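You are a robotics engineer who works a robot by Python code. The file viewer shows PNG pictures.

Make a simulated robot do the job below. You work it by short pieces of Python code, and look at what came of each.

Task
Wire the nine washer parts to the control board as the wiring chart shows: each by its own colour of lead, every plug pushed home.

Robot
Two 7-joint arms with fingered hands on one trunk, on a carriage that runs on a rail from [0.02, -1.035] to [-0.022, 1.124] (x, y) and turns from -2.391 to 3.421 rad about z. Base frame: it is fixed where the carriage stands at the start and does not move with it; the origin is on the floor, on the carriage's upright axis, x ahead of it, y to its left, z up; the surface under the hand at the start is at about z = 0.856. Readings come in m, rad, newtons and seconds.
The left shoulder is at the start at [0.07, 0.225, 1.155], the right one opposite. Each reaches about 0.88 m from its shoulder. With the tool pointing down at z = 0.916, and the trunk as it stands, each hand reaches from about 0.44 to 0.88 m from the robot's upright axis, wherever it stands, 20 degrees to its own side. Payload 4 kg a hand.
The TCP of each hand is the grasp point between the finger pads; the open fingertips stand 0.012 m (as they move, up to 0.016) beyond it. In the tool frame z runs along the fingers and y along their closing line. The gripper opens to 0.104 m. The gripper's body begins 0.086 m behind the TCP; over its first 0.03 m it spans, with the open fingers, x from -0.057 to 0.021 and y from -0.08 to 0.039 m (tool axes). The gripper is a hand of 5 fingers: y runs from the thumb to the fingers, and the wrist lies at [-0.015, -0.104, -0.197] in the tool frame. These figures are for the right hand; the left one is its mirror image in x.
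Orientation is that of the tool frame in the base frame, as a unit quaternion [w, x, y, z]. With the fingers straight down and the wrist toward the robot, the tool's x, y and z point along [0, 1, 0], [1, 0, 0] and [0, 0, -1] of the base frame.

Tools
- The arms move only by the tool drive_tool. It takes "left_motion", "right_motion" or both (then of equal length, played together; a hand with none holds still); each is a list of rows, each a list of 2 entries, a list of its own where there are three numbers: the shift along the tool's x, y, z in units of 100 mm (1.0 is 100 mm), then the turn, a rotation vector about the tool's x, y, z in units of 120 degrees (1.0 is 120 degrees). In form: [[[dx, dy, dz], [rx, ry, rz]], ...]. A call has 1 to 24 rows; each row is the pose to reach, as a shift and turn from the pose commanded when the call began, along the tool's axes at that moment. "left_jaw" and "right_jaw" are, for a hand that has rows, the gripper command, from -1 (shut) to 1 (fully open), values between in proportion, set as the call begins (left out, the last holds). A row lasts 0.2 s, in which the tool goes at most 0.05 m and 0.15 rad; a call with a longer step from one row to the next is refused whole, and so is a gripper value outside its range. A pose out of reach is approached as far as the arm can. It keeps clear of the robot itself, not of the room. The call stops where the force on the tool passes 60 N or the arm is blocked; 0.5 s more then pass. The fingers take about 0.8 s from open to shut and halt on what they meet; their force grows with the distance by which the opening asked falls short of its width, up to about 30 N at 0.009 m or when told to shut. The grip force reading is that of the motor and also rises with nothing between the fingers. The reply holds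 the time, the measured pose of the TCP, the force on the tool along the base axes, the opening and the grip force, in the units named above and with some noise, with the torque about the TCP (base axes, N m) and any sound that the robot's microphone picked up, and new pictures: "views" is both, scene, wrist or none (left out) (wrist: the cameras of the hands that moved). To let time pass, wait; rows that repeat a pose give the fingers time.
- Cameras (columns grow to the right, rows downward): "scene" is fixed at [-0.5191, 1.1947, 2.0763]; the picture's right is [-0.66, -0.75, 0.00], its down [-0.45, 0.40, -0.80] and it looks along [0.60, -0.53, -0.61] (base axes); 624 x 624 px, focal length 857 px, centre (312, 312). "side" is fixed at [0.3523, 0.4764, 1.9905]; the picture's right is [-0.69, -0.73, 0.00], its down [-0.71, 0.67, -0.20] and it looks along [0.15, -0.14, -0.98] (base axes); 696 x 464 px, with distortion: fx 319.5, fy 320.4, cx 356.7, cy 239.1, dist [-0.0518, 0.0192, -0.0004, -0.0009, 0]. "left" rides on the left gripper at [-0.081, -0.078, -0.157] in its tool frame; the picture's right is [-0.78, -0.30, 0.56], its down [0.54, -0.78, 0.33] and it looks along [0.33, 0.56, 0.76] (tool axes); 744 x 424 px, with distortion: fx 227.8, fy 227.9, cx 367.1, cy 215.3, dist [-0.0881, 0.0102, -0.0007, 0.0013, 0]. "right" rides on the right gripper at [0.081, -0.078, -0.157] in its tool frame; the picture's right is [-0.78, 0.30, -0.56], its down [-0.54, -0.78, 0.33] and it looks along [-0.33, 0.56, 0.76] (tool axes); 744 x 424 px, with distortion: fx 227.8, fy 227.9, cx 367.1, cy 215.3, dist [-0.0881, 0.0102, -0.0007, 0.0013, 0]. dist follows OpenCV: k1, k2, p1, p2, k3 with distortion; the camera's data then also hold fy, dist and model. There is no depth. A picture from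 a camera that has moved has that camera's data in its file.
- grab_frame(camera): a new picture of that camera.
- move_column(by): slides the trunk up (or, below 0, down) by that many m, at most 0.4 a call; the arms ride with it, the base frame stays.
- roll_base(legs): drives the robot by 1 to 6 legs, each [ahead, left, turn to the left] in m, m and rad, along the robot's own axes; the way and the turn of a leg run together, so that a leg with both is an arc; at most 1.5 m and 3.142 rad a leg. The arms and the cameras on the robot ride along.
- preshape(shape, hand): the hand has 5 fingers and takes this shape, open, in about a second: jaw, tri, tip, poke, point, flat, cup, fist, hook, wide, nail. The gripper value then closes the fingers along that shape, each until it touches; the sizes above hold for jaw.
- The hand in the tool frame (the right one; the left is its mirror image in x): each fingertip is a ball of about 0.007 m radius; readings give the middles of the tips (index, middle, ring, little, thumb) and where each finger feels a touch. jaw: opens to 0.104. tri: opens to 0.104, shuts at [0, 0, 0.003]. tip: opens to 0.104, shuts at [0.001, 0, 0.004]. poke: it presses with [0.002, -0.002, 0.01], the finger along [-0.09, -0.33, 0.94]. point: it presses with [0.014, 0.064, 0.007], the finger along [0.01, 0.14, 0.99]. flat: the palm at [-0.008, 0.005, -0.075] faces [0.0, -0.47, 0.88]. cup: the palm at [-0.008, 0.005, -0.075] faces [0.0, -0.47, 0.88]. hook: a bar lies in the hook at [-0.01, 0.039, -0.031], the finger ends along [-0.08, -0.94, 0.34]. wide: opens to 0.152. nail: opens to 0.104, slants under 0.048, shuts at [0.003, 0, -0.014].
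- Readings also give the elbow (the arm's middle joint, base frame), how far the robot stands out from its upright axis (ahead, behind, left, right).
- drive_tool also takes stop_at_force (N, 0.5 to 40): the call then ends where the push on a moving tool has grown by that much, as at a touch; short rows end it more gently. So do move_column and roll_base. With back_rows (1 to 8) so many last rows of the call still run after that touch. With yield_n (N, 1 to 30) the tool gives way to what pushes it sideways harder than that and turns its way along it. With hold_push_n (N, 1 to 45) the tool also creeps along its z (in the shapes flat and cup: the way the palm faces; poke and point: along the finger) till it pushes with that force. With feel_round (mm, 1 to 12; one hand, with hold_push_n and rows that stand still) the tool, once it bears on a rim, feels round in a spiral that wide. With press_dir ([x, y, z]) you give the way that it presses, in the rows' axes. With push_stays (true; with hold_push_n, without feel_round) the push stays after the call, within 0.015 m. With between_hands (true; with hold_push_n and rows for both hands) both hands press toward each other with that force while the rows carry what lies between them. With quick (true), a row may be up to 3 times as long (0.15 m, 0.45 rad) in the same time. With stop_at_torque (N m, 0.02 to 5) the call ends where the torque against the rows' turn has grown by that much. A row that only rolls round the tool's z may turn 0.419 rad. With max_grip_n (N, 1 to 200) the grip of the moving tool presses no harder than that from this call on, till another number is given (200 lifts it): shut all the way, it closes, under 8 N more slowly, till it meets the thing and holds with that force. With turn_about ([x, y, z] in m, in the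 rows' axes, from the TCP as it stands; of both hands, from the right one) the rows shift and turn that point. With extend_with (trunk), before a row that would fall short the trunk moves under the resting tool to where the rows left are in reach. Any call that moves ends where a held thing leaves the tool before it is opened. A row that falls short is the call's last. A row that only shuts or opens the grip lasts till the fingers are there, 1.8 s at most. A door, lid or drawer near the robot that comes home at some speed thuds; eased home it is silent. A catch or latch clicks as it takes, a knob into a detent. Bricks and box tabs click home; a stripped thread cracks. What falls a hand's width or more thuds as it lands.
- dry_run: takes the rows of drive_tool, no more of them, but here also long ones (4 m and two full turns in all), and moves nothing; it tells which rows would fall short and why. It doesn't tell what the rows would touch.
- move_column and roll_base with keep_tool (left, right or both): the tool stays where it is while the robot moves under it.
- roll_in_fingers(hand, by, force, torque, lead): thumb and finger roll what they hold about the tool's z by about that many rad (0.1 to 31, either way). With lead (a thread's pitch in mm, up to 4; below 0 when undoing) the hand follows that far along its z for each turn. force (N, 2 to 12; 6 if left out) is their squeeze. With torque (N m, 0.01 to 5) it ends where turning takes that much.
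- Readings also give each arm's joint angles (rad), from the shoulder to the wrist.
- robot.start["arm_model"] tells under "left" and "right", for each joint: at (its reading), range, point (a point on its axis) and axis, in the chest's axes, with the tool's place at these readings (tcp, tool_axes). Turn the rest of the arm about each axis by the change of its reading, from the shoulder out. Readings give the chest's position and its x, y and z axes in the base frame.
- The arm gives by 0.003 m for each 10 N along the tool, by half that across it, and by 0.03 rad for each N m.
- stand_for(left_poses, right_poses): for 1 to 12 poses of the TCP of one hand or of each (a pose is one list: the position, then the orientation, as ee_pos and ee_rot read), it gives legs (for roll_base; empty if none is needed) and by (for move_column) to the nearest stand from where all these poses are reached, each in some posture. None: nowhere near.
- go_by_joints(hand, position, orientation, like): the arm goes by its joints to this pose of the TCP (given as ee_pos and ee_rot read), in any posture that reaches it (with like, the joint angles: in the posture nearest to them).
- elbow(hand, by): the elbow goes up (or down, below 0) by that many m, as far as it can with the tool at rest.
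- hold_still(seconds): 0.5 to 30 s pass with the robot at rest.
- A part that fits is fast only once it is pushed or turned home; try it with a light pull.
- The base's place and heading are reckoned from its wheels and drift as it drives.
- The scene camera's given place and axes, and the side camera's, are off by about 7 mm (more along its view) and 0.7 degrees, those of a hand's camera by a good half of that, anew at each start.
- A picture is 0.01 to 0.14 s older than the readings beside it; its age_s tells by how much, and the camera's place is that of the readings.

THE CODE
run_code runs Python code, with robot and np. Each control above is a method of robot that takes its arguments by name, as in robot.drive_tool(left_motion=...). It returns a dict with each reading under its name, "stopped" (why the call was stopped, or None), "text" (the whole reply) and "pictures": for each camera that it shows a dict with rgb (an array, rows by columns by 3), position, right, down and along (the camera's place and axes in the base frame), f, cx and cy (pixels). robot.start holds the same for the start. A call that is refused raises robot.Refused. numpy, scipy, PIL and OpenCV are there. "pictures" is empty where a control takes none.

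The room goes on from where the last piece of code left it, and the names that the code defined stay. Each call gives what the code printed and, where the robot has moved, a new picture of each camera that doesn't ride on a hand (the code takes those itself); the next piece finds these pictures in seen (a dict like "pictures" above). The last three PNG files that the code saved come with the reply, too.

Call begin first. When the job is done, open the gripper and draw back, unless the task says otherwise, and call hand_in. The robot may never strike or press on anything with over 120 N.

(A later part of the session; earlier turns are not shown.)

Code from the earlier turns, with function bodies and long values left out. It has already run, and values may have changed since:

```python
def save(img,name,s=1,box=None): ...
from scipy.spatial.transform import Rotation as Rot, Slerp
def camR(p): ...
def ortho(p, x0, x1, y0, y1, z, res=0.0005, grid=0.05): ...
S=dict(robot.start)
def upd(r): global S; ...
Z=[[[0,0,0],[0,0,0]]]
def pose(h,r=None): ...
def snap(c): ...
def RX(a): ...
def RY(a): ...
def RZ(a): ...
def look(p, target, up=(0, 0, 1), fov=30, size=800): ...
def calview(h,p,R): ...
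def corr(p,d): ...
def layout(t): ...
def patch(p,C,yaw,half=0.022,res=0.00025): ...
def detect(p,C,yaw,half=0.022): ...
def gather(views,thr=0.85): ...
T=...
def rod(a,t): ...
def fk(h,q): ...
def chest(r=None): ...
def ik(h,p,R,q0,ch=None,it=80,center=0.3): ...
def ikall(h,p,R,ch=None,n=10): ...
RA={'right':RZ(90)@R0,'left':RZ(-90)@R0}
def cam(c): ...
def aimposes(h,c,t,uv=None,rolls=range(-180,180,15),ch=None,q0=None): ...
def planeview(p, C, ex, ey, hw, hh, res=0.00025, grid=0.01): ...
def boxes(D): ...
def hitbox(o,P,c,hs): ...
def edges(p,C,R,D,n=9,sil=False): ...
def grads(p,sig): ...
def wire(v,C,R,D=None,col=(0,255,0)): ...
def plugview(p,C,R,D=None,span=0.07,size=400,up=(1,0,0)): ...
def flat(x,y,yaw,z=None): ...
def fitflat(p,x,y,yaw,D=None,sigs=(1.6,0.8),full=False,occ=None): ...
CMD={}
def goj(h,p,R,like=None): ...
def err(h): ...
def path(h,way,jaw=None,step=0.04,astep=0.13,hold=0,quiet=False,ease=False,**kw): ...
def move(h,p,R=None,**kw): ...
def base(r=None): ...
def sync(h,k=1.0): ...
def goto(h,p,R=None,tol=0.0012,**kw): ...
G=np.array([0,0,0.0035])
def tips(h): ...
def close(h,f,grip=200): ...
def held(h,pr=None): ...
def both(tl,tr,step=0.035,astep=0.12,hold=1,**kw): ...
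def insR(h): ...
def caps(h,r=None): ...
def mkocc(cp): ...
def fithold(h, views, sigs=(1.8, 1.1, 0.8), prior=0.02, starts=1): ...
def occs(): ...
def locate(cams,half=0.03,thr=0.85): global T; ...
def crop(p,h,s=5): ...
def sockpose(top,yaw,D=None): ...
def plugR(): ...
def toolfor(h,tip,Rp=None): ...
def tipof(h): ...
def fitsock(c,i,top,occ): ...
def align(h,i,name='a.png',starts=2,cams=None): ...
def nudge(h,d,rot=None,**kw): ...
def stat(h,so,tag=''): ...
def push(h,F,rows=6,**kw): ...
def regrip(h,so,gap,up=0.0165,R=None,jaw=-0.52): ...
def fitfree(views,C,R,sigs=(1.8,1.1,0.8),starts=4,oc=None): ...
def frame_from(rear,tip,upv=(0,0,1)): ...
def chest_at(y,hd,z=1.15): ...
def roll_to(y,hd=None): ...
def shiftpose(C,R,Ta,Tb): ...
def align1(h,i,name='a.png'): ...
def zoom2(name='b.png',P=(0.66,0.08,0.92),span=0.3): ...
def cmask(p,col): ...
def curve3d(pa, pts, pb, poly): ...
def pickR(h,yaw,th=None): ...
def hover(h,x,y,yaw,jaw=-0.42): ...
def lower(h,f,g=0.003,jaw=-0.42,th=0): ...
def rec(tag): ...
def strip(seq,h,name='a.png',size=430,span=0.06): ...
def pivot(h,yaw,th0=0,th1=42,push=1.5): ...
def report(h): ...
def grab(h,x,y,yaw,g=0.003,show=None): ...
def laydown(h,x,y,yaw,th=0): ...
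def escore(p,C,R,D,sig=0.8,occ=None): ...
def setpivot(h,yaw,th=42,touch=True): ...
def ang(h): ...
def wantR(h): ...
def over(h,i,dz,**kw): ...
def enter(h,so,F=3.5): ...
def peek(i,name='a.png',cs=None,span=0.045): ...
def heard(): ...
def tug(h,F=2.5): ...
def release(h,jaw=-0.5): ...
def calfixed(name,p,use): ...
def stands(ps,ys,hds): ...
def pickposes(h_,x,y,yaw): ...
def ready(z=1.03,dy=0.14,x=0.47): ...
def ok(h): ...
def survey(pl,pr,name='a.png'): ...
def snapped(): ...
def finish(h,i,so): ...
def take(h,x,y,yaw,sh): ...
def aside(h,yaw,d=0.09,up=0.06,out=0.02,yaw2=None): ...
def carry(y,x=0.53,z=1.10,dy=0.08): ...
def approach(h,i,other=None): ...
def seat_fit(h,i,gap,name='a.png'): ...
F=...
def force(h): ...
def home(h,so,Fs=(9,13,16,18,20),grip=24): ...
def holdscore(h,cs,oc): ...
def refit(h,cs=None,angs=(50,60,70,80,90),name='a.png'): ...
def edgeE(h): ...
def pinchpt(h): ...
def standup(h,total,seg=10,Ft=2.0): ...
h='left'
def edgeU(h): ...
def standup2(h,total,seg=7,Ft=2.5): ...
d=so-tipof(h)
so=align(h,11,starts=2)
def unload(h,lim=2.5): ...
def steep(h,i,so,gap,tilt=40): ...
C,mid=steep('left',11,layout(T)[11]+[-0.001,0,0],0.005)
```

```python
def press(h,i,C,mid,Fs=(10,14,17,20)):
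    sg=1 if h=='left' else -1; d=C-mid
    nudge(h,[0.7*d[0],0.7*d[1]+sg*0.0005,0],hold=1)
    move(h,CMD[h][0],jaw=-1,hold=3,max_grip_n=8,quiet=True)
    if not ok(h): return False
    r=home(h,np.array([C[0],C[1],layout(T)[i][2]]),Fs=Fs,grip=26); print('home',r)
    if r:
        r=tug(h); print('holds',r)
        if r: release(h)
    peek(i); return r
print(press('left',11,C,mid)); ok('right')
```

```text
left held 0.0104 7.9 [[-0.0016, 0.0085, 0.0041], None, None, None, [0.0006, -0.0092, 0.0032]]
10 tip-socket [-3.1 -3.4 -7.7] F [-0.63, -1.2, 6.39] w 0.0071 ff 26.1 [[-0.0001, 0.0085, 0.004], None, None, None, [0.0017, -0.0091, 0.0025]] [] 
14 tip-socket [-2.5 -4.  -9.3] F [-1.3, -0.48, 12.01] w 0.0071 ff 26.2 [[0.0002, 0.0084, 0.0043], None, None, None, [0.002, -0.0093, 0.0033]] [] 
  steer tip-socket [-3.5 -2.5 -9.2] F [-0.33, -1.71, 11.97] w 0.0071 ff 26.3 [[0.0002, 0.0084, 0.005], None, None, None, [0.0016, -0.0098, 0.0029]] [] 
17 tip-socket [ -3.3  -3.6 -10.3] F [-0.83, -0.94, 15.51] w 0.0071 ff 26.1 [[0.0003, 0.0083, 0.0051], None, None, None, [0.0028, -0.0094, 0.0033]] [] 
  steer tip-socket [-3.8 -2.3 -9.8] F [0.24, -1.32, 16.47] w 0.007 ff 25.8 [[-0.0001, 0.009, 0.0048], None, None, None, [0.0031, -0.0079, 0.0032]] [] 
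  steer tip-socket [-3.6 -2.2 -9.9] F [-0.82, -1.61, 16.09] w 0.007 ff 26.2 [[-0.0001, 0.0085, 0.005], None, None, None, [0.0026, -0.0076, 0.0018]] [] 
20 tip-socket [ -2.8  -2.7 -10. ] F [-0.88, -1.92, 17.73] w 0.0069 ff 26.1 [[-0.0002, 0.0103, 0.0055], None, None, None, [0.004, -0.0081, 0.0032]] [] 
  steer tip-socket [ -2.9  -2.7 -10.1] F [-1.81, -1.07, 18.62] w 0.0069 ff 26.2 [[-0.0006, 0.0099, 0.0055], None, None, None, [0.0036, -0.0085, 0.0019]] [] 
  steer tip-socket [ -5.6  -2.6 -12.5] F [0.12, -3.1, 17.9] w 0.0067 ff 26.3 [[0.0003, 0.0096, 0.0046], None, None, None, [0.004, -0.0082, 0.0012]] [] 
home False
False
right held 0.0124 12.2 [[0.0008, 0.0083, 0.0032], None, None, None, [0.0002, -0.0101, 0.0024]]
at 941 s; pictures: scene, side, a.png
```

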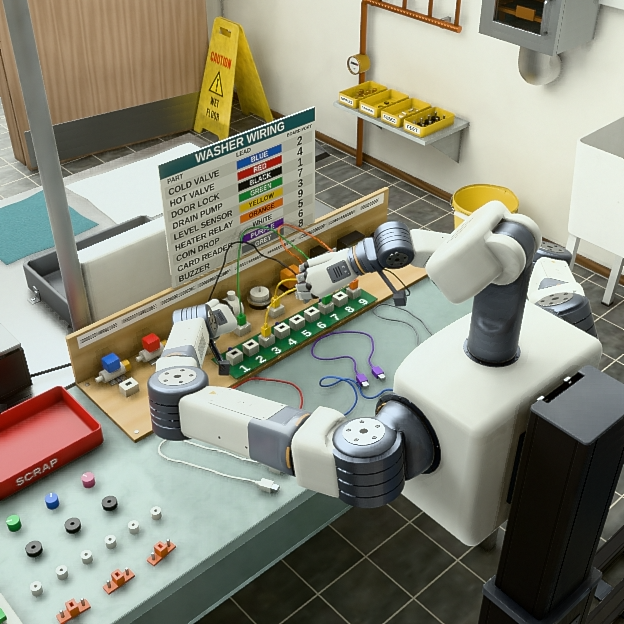

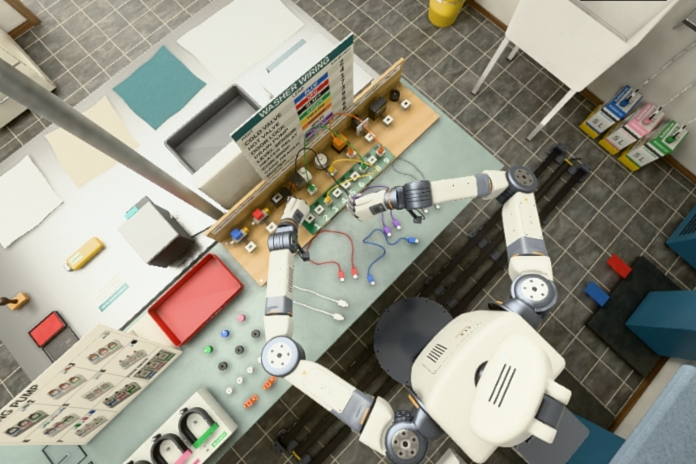

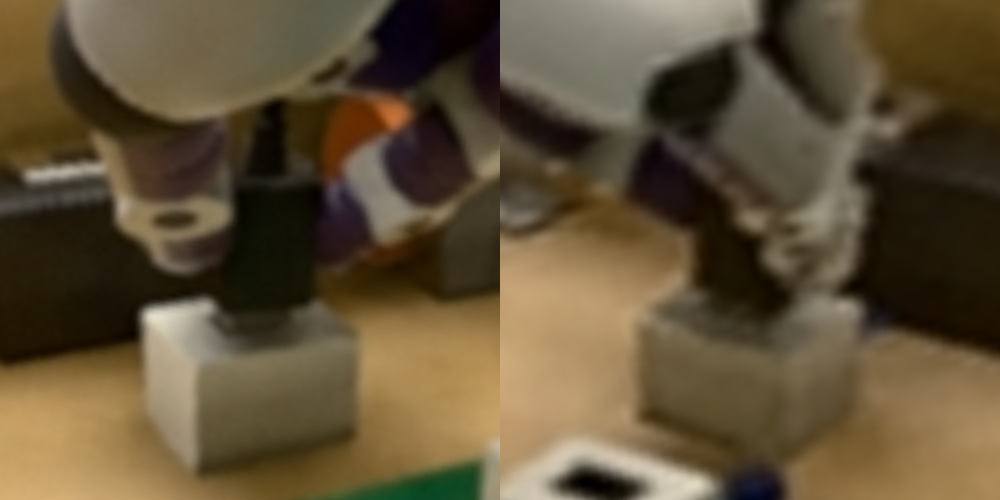

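```python
print([k for k in S.keys() if k.startswith('left')])
def wrench(h,pt,n=5):
    Fs=[];Ms=[]
    for k in range(n):
        upd(robot.drive_tool(**{h+'_motion':Z})); Fs.append(S[h+'_wrist_force']); Ms.append(S[h+'_wrist_torque'])
        if snapped(): print('SNAP')
    F=np.mean(Fs,0); M=np.mean(Ms,0)+np.cross(pose(h)[0]-pt,F); return F,M
F,M=wrench('left',layout(T)[11]+[-0.001,0,-0.004]); print(F,M,pose('left')[0]-layout(T)[11])
```

```text
['left_ee_pos', 'left_ee_rot', 'left_wrist_force', 'left_mean force', 'left_moment', 'left_gripper_width', 'left_finger_force', 'left_shape', 'left_fingertips', 'left_touch', 'left_joint angles', 'left_elbow', "left joints allow a turn about the tool's z of"]
Traceback (most recent call last):
  File "code141", line 8, in <module>
    F,M=wrench('left',layout(T)[11]+[-0.001,0,-0.004]); print(F,M,pose('left')[0]-layout(T)[11])
        ~~~~~~^^^^^^^^^^^^^^^^^^^^^^^^^^^^^^^^^^^^^^^^
  File "code141", line 5, in wrench
    upd(robot.drive_tool(**{h+'_motion':Z})); Fs.append(S[h+'_wrist_force']); Ms.append(S[h+'_wrist_torque'])
                                                                                        ~^^^^^^^^^^^^^^^^^^^
KeyError: 'left_wrist_torque'
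at 941 s; pictures: scene, side
```

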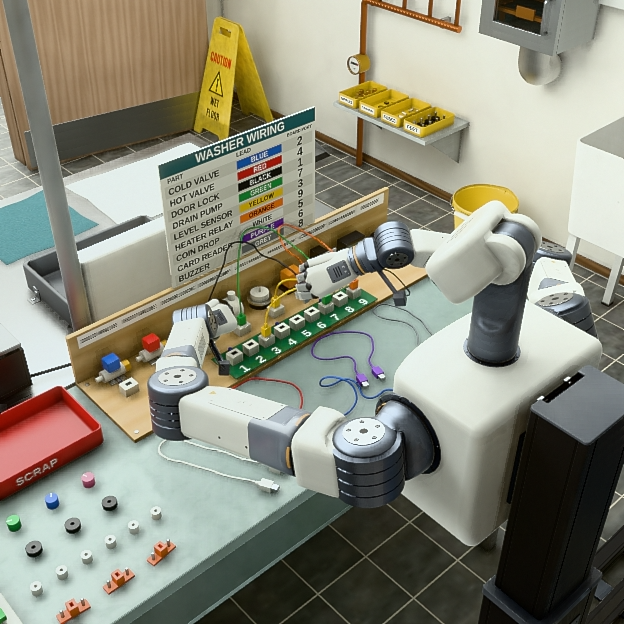

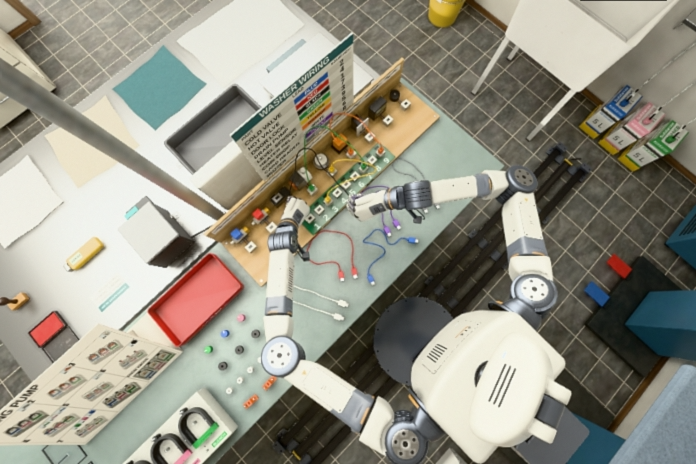

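```python
def wrench(h,pt,n=5):
    Fs=[];Ms=[]
    for k in range(n):
        upd(robot.drive_tool(**{h+'_motion':Z})); Fs.append(S[h+'_wrist_force']); Ms.append(S[h+'_moment'])
        if snapped(): print('SNAP')
    F=np.mean(Fs,0); M=np.mean(Ms,0)+np.cross(pose(h)[0]-pt,F); return F,M
F,M=wrench('left',layout(T)[11]+[-0.001,0,-0.004],8); print(F,M,pose('left')[0]-layout(T)[11],S['left_moment']); peek(11,span=0.03)
```

```text
[ 0.7875 -2.825  17.2   ] [-0.0993  0.0587  0.1239] [-0.0079 -0.001   0.0193] [-0.17, -0.1, 0.13]
at 944 s; pictures: scene, side, a.png
```

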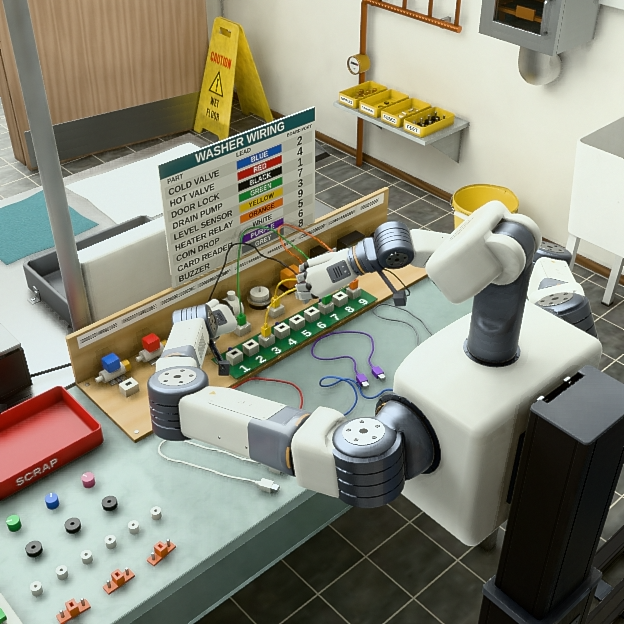

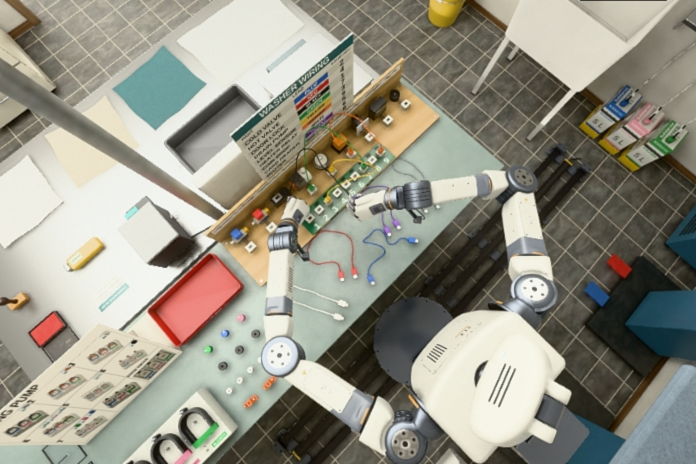

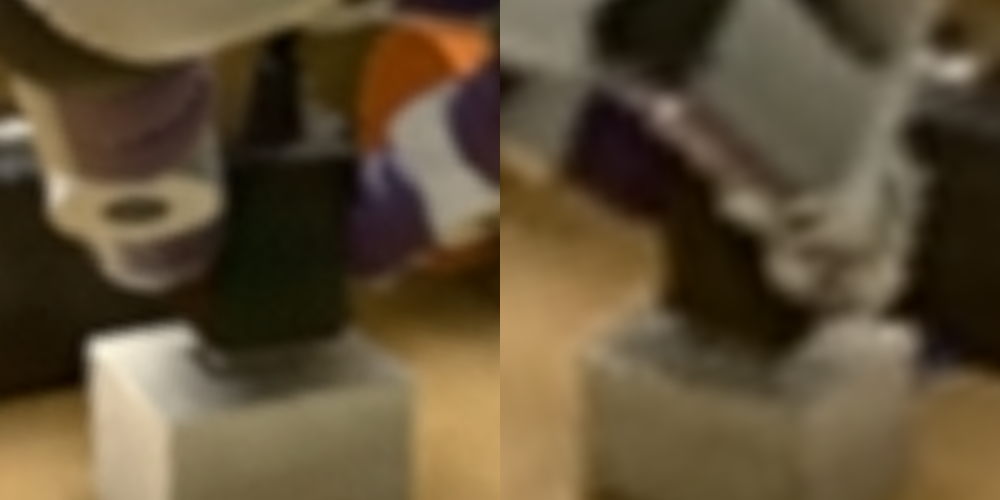

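```python
def comply(h,i,n=4,tol=0.04):
    pt=layout(T)[i]+[-0.001,0,-0.004]
    for k in range(n):
        F,M=wrench(h,pt,3)
        if snapped(): return True
        CMD[h]=pose(h); p,R=CMD[h]; z=R[:,2]; mz=M@z
        print('  F',F.round(1),'M',M.round(3),'twist',round(mz,3),S.get(h+'_touch'))
        if abs(mz)<tol and np.linalg.norm(F[:2])<1.5: break
        Q=Rot.from_rotvec(z*np.radians(np.clip(mz*35,-5,5))).as_matrix(); g=p+R@G
        d=np.clip(F[:2]*0.0004,-0.0012,0.0012)
        move(h,g+Q@(p-g)+[d[0],d[1],0],Q@R,astep=0.05,hold=1,quiet=True)
        if snapped(): return True
    return False
r=comply('left',11); print(r,force('left')); peek(11,span=0.03)
```

```text
F [ 0.3 -2.9 17.5] M [-0.085  0.029  0.111] twist -0.139 [[0.0005, 0.0095, 0.0042], None, None, None, [0.0038, -0.0081, 0.0024]]
True [ 1.6 -2.3 13. ]
at 946 s; pictures: scene, side, a.png
```

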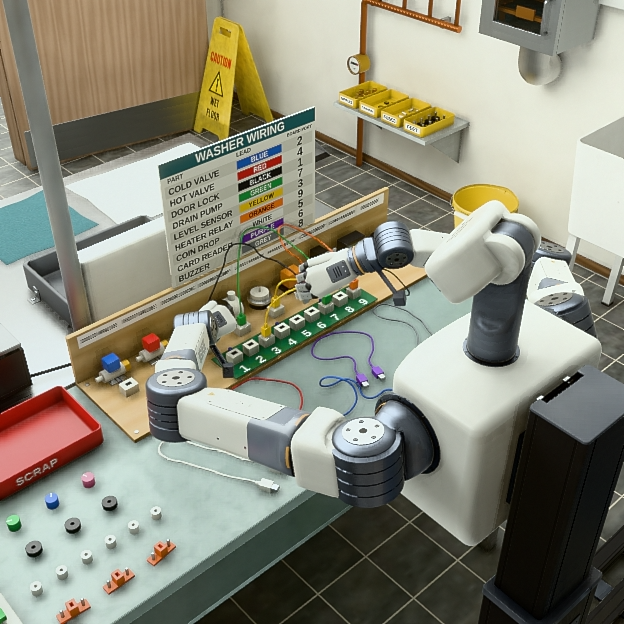

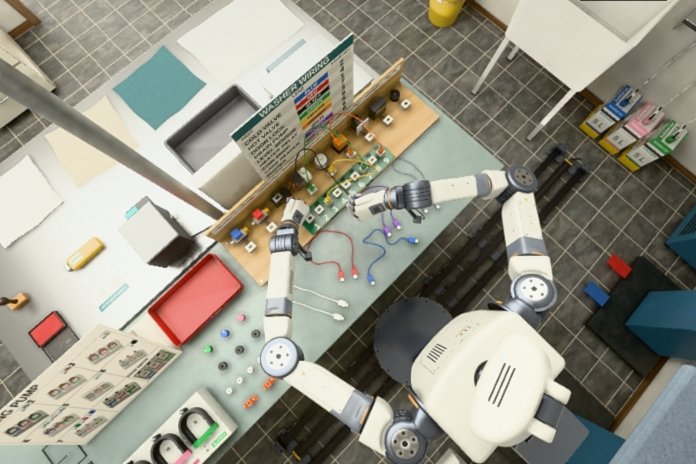

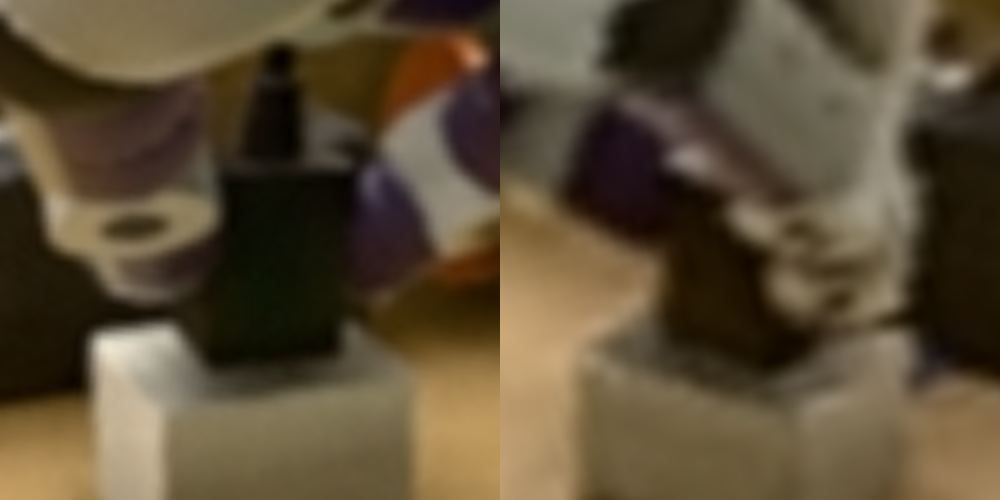

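```python
def home(h,so,Fs=(9,13,15,17,19),grip=22):
    i=int(np.argmin(np.linalg.norm(layout(T)[:,:2]-np.array(so)[:2],axis=1)))
    move(h,CMD[h][0],jaw=-1,hold=1,max_grip_n=grip,quiet=True)
    r=snapped()
    for F in Fs:
        if r: break
        push(h,F,rows=5); stat(h,so,F); r=snapped()
        if r: break
        if S['stopped']: return False
        if F>10: r=comply(h,i,n=2)
    if r: push(h,14,rows=4); stat(h,so,'seat')
    return r
push(h,15,rows=5); stat(h,so,'seat'); print(tug(h)); release(h); peek(11,span=0.035); ok('right')
zoom2('b.png',(0.72,0.35,1.0),0.4)
```

```text
seat tip-socket [ -4.7  -5.  -16.8] F [1.18, -2.93, 14.03] w 0.0066 ff 25.9 [[-0.0002, 0.0097, 0.0053], None, None, None, [0.0047, -0.0069, 0.0022]] [] 
tug: force -2.78 rose mm 2.7 [] steps 11
True
right held 0.0121 13.1 [[0.0016, 0.0079, 0.0038], None, None, None, [0.0012, -0.0096, 0.0023]]
at 961 s; pictures: scene, side, a.png, b.png
```

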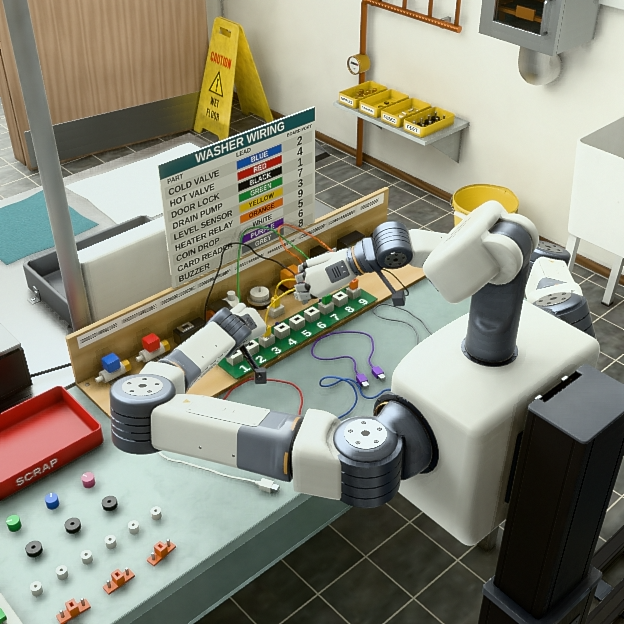

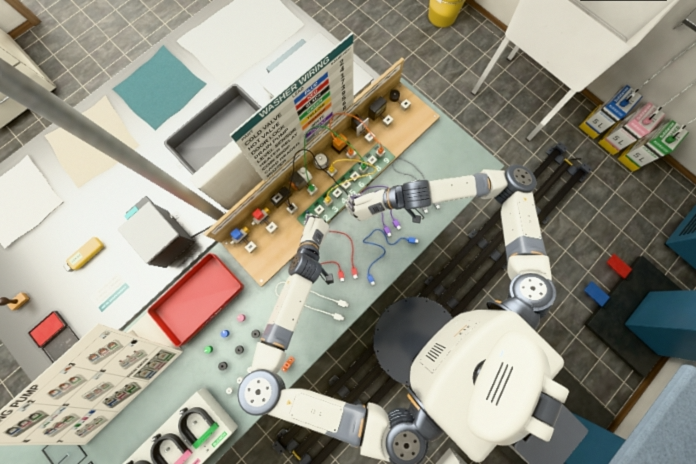

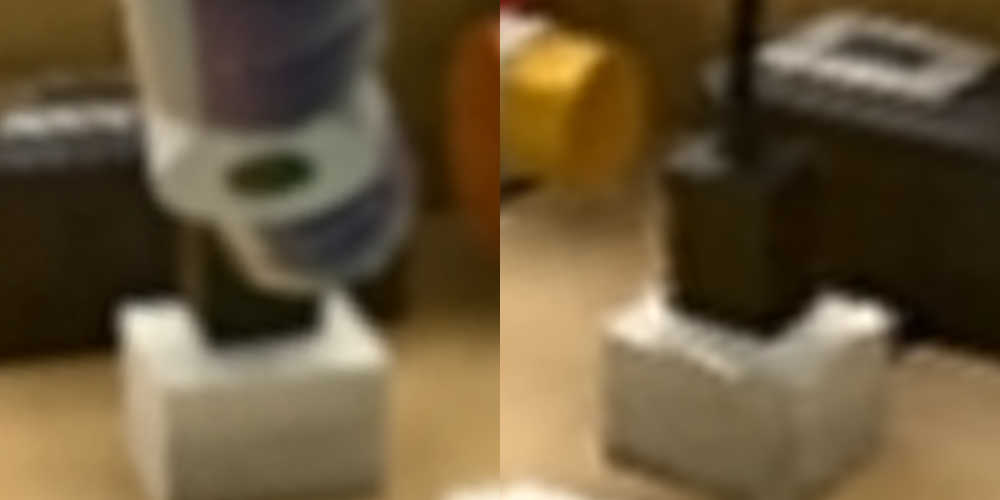

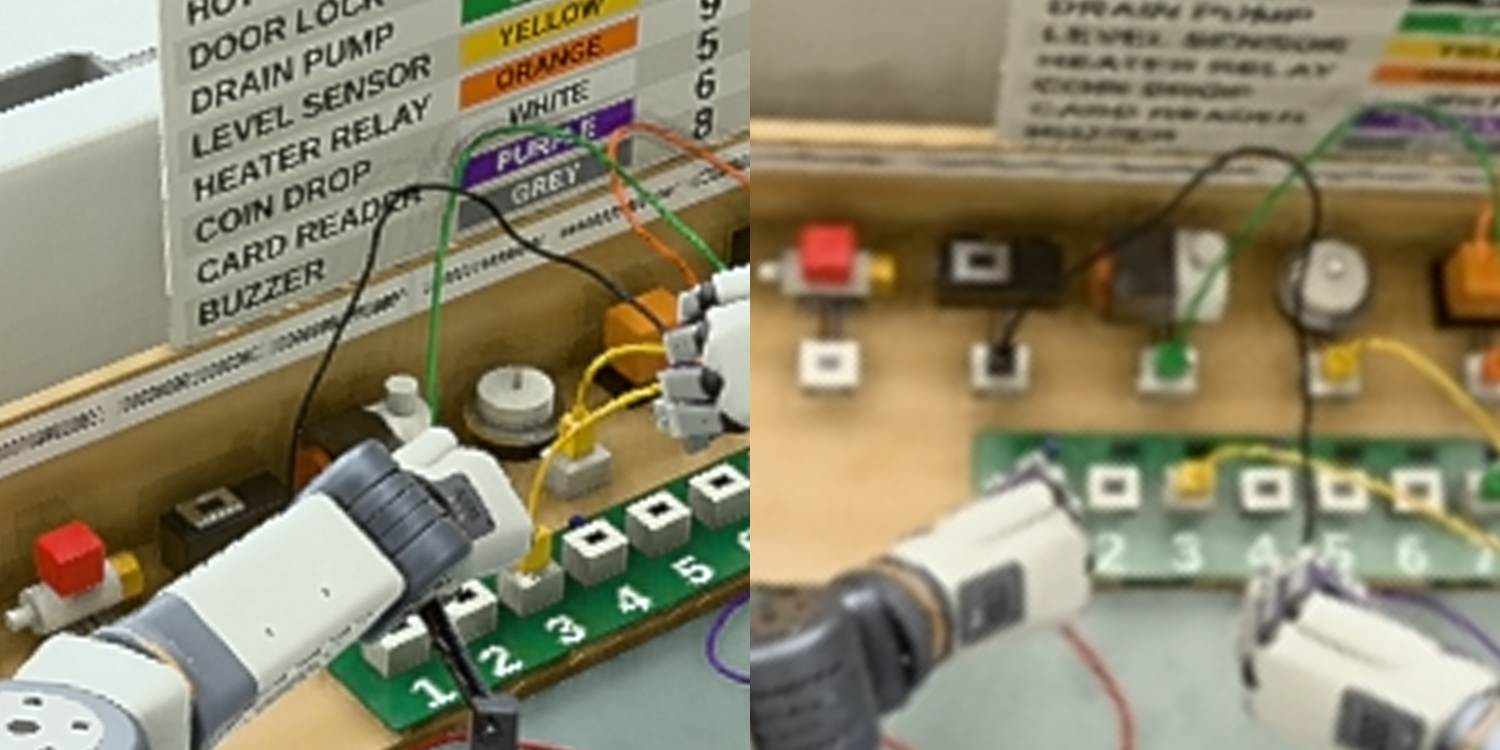

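```python
move('left',[0.62,0.535,0.975],insR('left'),step=0.025,quiet=True); sync('left')
move('right',[0.63,0.38,1.0],step=0.015,quiet=True); sync('right'); ok('right')
cs=[cam('left'),cam('right')]; fithold('right',[(c_,pose('right'),occs()) for c_ in cs],starts=4); report('right')
save(np.hstack([plugview(c_,*held('right'),size=400,up=(0,0,1)) for c_ in cs]),'c.png')
if ang('right')<76: so=approach('right',0)
zoom2('b.png',(0.68,0.35,0.98),0.45)
```

```text
right held 0.0121 12.9 [[0.0003, 0.0082, 0.0046], None, None, None, [0.0016, -0.0095, 0.0036]]
right moved mm [-0.4 -2.3  4. ] deg [0.8 0.5 2.1] score 3.48
right angle to tool z 67.6 contacts in plug frame [[-3.7, -8.7, -0.9], [-1.4, 9.0, -1.2]] ff 12.9
left t 967.8 pos [0.6187, 0.531, 0.9791] F [0.5, -0.1, -0.2] M [-0.01, 0.0, -0.02] w 0.026 ff 0.1 stop None
right t 967.8 pos [0.6594, 0.3834, 0.9603] F [0.4, 0.2, 0.2] M [-0.04, 0.01, 0.01] w 0.0121 ff 13.1 stop None
   > right_touch: [[0.0007, 0.0073, 0.004], -, -, -, [0.0002, -0.0101, 0.0015]]
right held 0.012 13.1 [[0.0013, 0.0087, 0.0045], None, None, None, [0.0011, -0.0101, 0.001]]
socket seen off by [ 0.8 -0.7]; socket seen off by [-0.5  2.5]; right moved mm [0.2 0.7 0. ] deg [ 5.1 -7.5 -1.9] score 2.63
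socket-layout [-1.4  0.3  1.3] [1.  1.7] tip-socket [-1.5  0.1  5.5] rot [ 1.4  9.8 -5.4]
right angle to tool z 74.7 contacts in plug frame [[-2.7, -10.0, 0.9], [-3.2, 9.1, 0.5]] ff 13.1
at 972 s; pictures: scene, side, c.png, a.png, b.png
```

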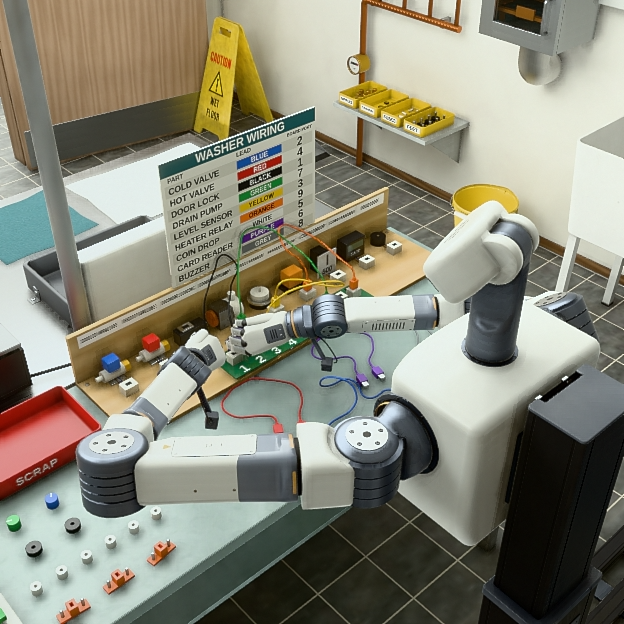

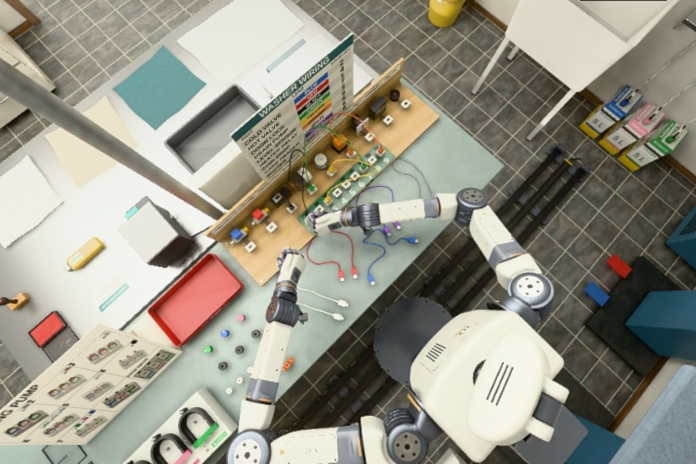

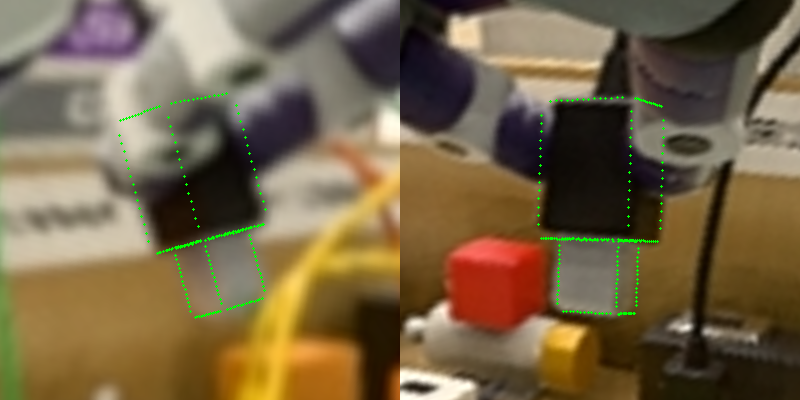

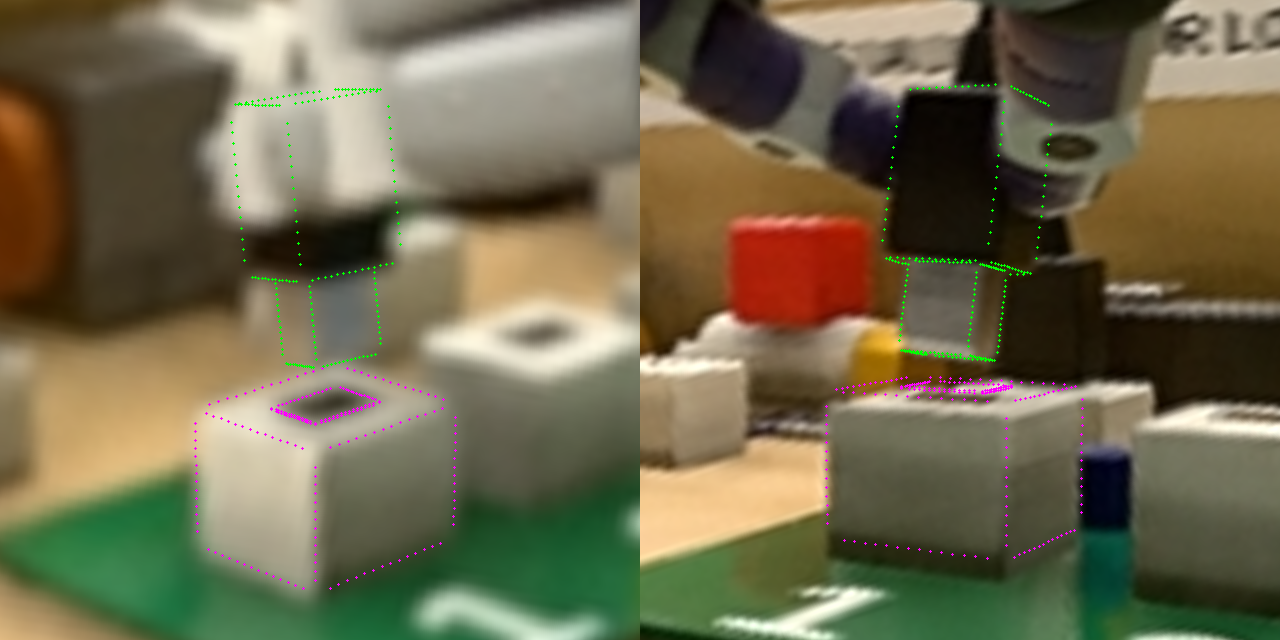

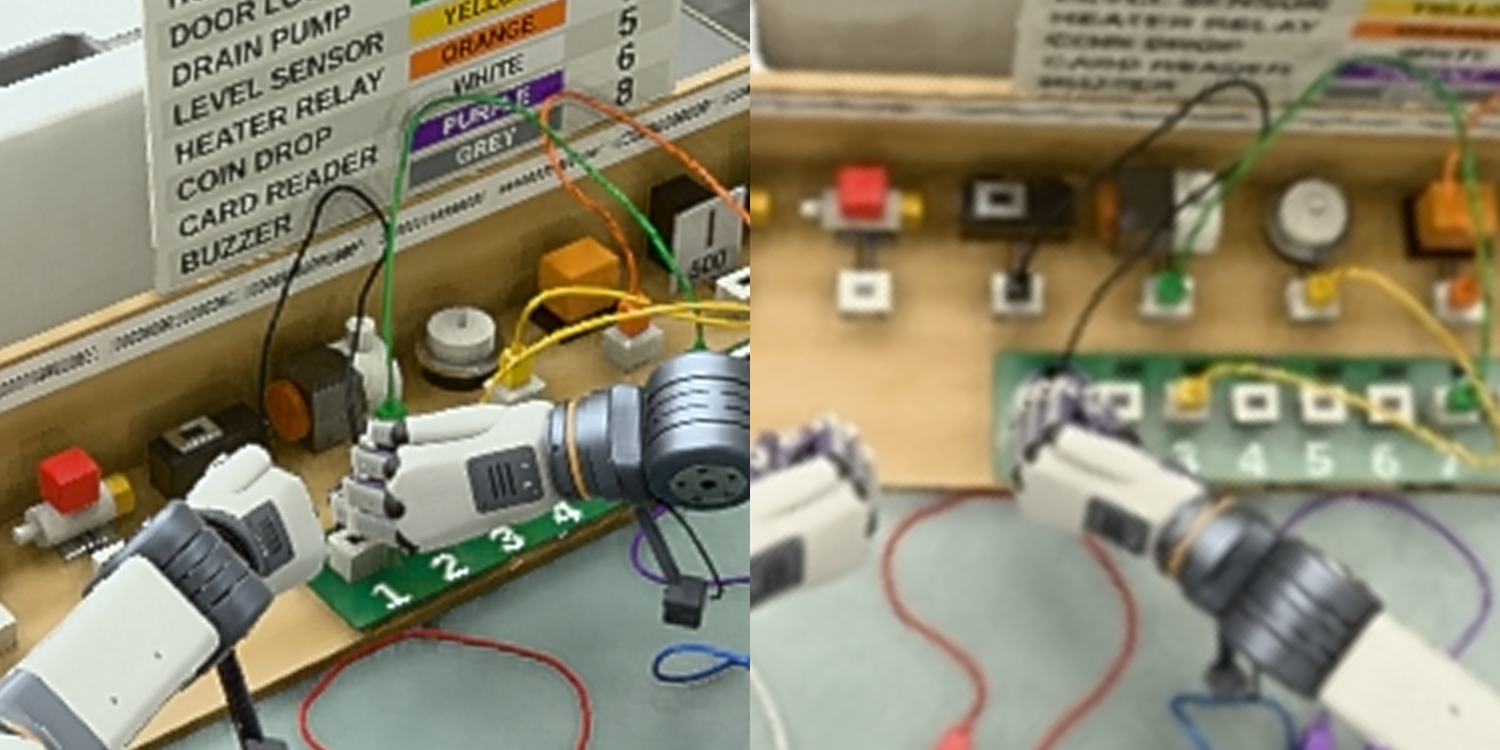

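```python
h='right'
nudge(h,[0.001,0,0],rot=[-1,-3,3],hold=1); sync(h,0.5)
d=enter(h,so-[0,0,0.001]); print(d)
if d>0.002:
    nudge(h,[-0.0025,0,-0.003],step=0.001,stop_at_force=3); stat(h,so,'straighten')
    r=home(h,so); print('home',r)
    if r:
        r=tug(h); print('holds',r)
        if r: release(h)
peek(0)
```

```text
above tip-socket [0.2 1.8 1.6] F [-0.8, -0.1, -0.5] w 0.012 ff 12.9 [[0.001, 0.0082, 0.0035], None, None, None, [0.0007, -0.0092, 0.0023]] [] 
in tip-socket [-1.   1.   1.3] F [0.0, -0.4, 1.6] w 0.0117 ff 12.7 [[0.0013, 0.0084, 0.0034], None, None, None, [-0.0002, -0.0098, 0.0021]] [] stopped in row 5 (right hand): the force on the tool changed by as much as was asked; the 
-0.0012876244518388313
at 976 s; pictures: scene, side, a.png
```

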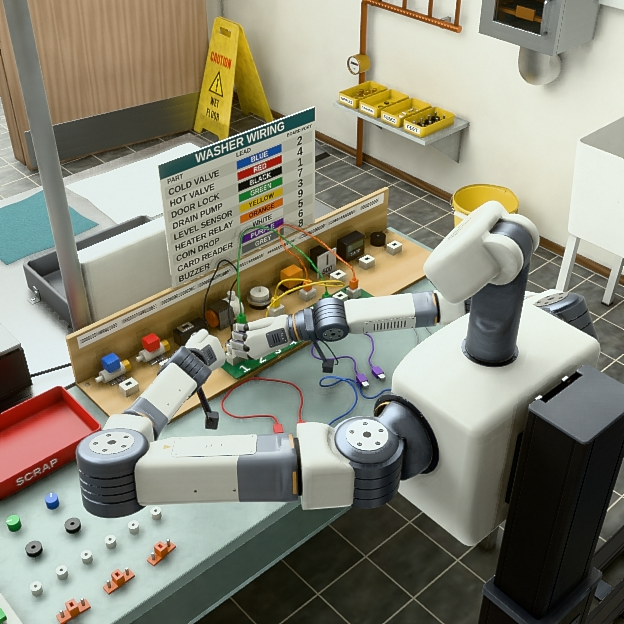

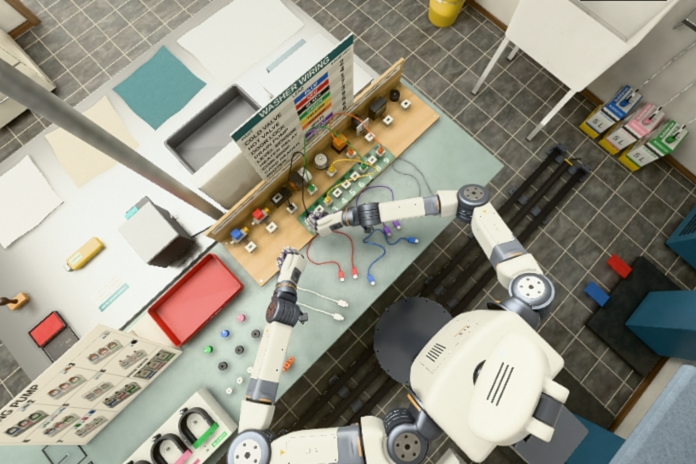

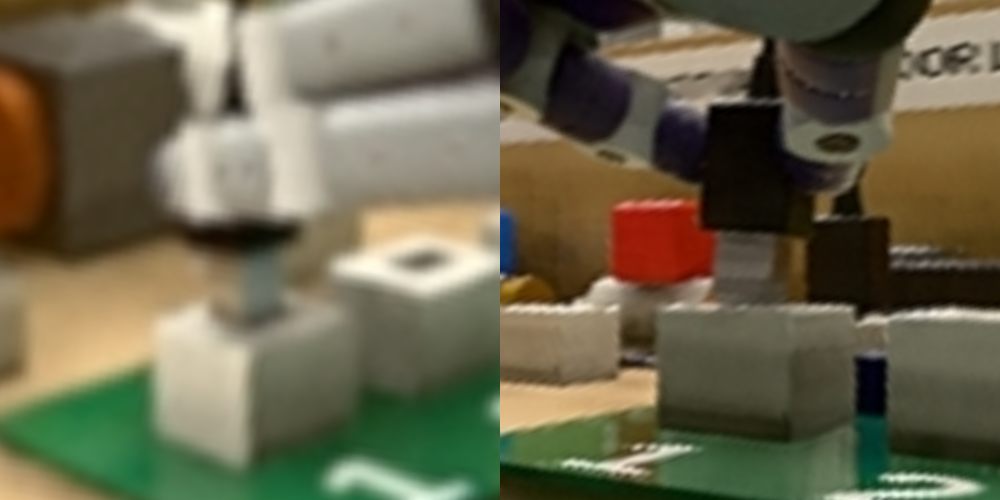

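```python
z0=tipof(h)[2]
nudge(h,[-0.0012,-0.0014,0.0003],hold=2); stat(h,so,'slid')
nudge(h,[-0.0005,0,-0.010],step=0.0015,stop_at_force=3.5); stat(h,so,'in'); d=z0-tipof(h)[2]; print(d)
if d>0.003:
    r=home(h,so); print('home',r)
    if r:
        r=tug(h); print('holds',r)
        if r: release(h)
peek(0)
```

```text
slid tip-socket [-1.9  0.4 -1.4] F [-0.23, 0.11, 0.12] w 0.0117 ff 13.2 [[0.0013, 0.0086, 0.0043], None, None, None, [0.0011, -0.0101, 0.0022]] [] 
in tip-socket [-2.5 -1.2 -3.7] F [-0.4, 0.0, 2.3] w 0.0121 ff 12.9 [[0.0009, 0.0092, 0.0038], None, None, None, [0.0002, -0.0082, 0.0017]] [] stopped in row 6 (right hand): the force on the tool changed by as much as was asked; the 
0.00399978291144043
9 tip-socket [-2.3 -0.5 -4.9] F [-0.43, 1.11, 5.5] w 0.0092 ff 22.3 [[0.0007, 0.0086, 0.0041], None, None, None, [-0.0006, -0.0093, 0.002]] [] 
13 tip-socket [-2.4  0.2 -5.1] F [-0.63, 0.91, 10.58] w 0.0092 ff 21.6 [[-0.0003, 0.0088, 0.004], None, None, None, [-0.002, -0.0093, 0.0017]] [] 
  F [-0.8  0.7 12.6] M [ 0.019 -0.028 -0.058] twist 0.033 [[0.0004, 0.01, 0.0044], None, None, None, [-0.0009, -0.0097, 0.002]]
15 tip-socket [-2.6 -0.2 -4.8] F [-0.63, 0.27, 13.85] w 0.0091 ff 21.8 [[-0.0002, 0.0091, 0.0043], None, None, None, [-0.0012, -0.0095, 0.0025]] [] 
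  F [-0.3  0.8 14.4] M [-0.002  0.011 -0.046] twist 0.017 [[-0.0002, 0.0087, 0.0037], None, None, None, [-0.001, -0.0091, 0.0016]]
17 tip-socket [-2.3  0.4 -5.4] F [-0.99, 0.34, 16.45] w 0.0091 ff 22.4 [[0.0006, 0.0093, 0.0031], None, None, None, [-0.0007, -0.0086, 0.0025]] [] 
  F [-0.5  0.3 16.9] M [-0.007 -0.013 -0.061] twist 0.013 [[-0.0002, 0.0093, 0.0037], None, None, None, [-0.0008, -0.0084, 0.0021]]
19 tip-socket [ -3.1   0.5 -11.4] F [-1.14, 0.88, 14.39] w 0.0098 ff 22.3 [[0.0, 0.0107, 0.0039], None, None, None, [-0.0025, -0.0064, 0.0006]] [] 
  F [-0.5  1.5 12.6] M [ 0.026 -0.007 -0.081] twist 0.052 [[-0.0003, 0.0102, 0.0042], None, None, None, [-0.0032, -0.0079, 0.0012]]
  F [-1.2 -0.6 12.5] M [ 0.035 -0.031 -0.054] twist 0.046 [[0.0005, 0.0099, 0.0041], None, None, None, [-0.0013, -0.0087, 0.0025]]
seat tip-socket [ -2.1   0.6 -15.6] F [-1.89, -1.39, 11.69] w 0.0098 ff 21.7 [[-0.0002, 0.0095, 0.0044], None, None, None, [-0.0011, -0.0085, 0.0025]] [] 
home True
tug: force -3.33 rose mm 0.3 [] steps 5
holds True
at 1001 s; pictures: scene, side, a.png
```

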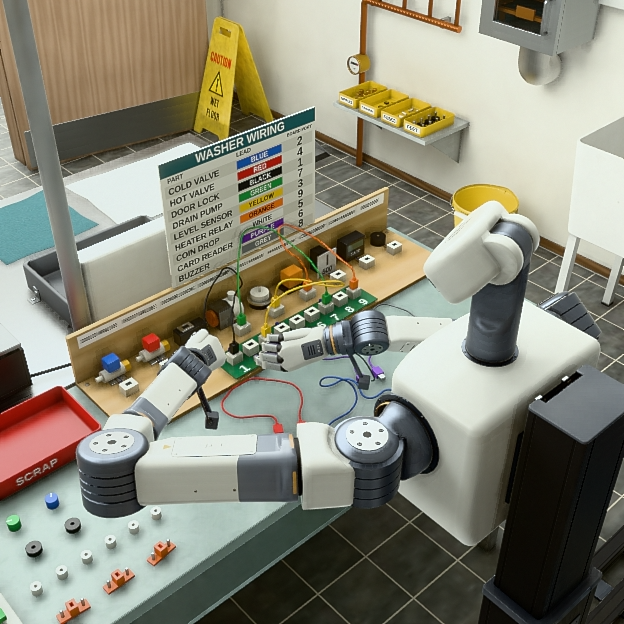

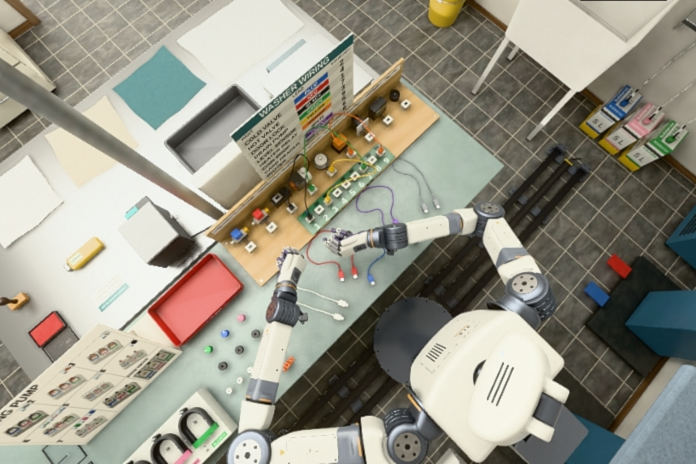

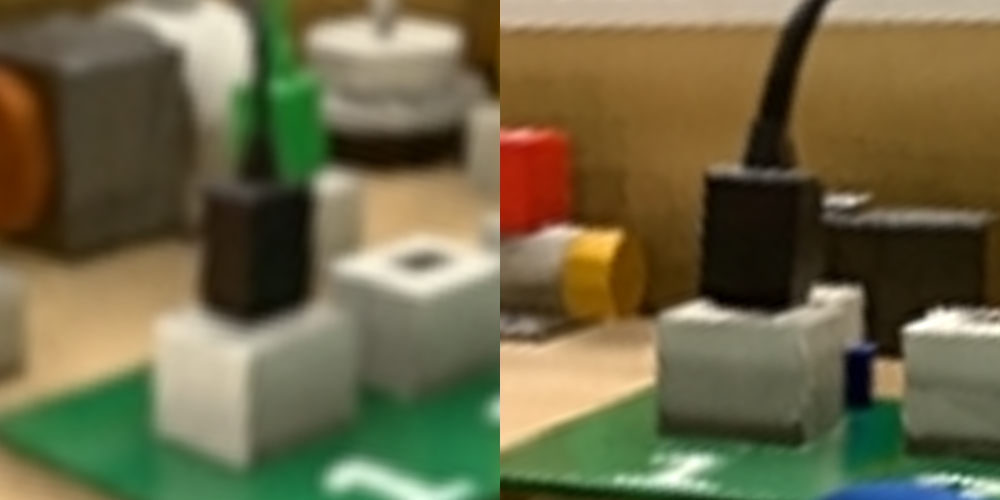

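```python
both((CMD['left'][0]+[-0.04,0,0.06],CMD['left'][1]),(CMD['right'][0]+[0,0,0.08],CMD['right'][1]),step=0.025)
ready(z=1.05)
print(stands(pickposes('left',0.458,0.44,-30)+pickposes('right',0.434,0.395,-30),np.arange(0.35,0.76,0.05),[-30,-20,-10,0]))
cl,cr=cam('left'),cam('right')
save(np.hstack([ortho(c_,0.32,0.68,0.1,0.56,0.855,res=0.0006) for c_ in(cl,cr)]),'a.png')
```

```text
left t 1002.3 pos [0.5775, 0.5298, 1.0386] F [0.6, -0.3, 1.0] M [-0.01, 0.03, 0.0] w 0.026 ff 0.1 stop None
right t 1002.3 pos [0.5695, 0.3825, 1.0332] F [0.3, 0.4, 0.0] M [0.04, 0.04, 0.04] w 0.0273 ff 0.1 stop None
left t 1005.5 pos [0.4604, 0.5147, 1.0491] F [-0.6, 0.5, 0.4] M [-0.02, -0.01, 0.01] w 0.0292 ff 0.0 stop None
right t 1005.5 pos [0.4598, 0.2329, 1.0499] F [-0.4, 0.0, -0.2] M [-0.01, -0.04, 0.01] w 0.0296 ff 0.1 stop None
[(0.36, 0.55, -30), (0.36, 0.5, -30), (0.35, 0.6, -30), (0.35, 0.45, -30), (0.33, 0.65, -30)]
at 1006 s; pictures: scene, side, a.png
```

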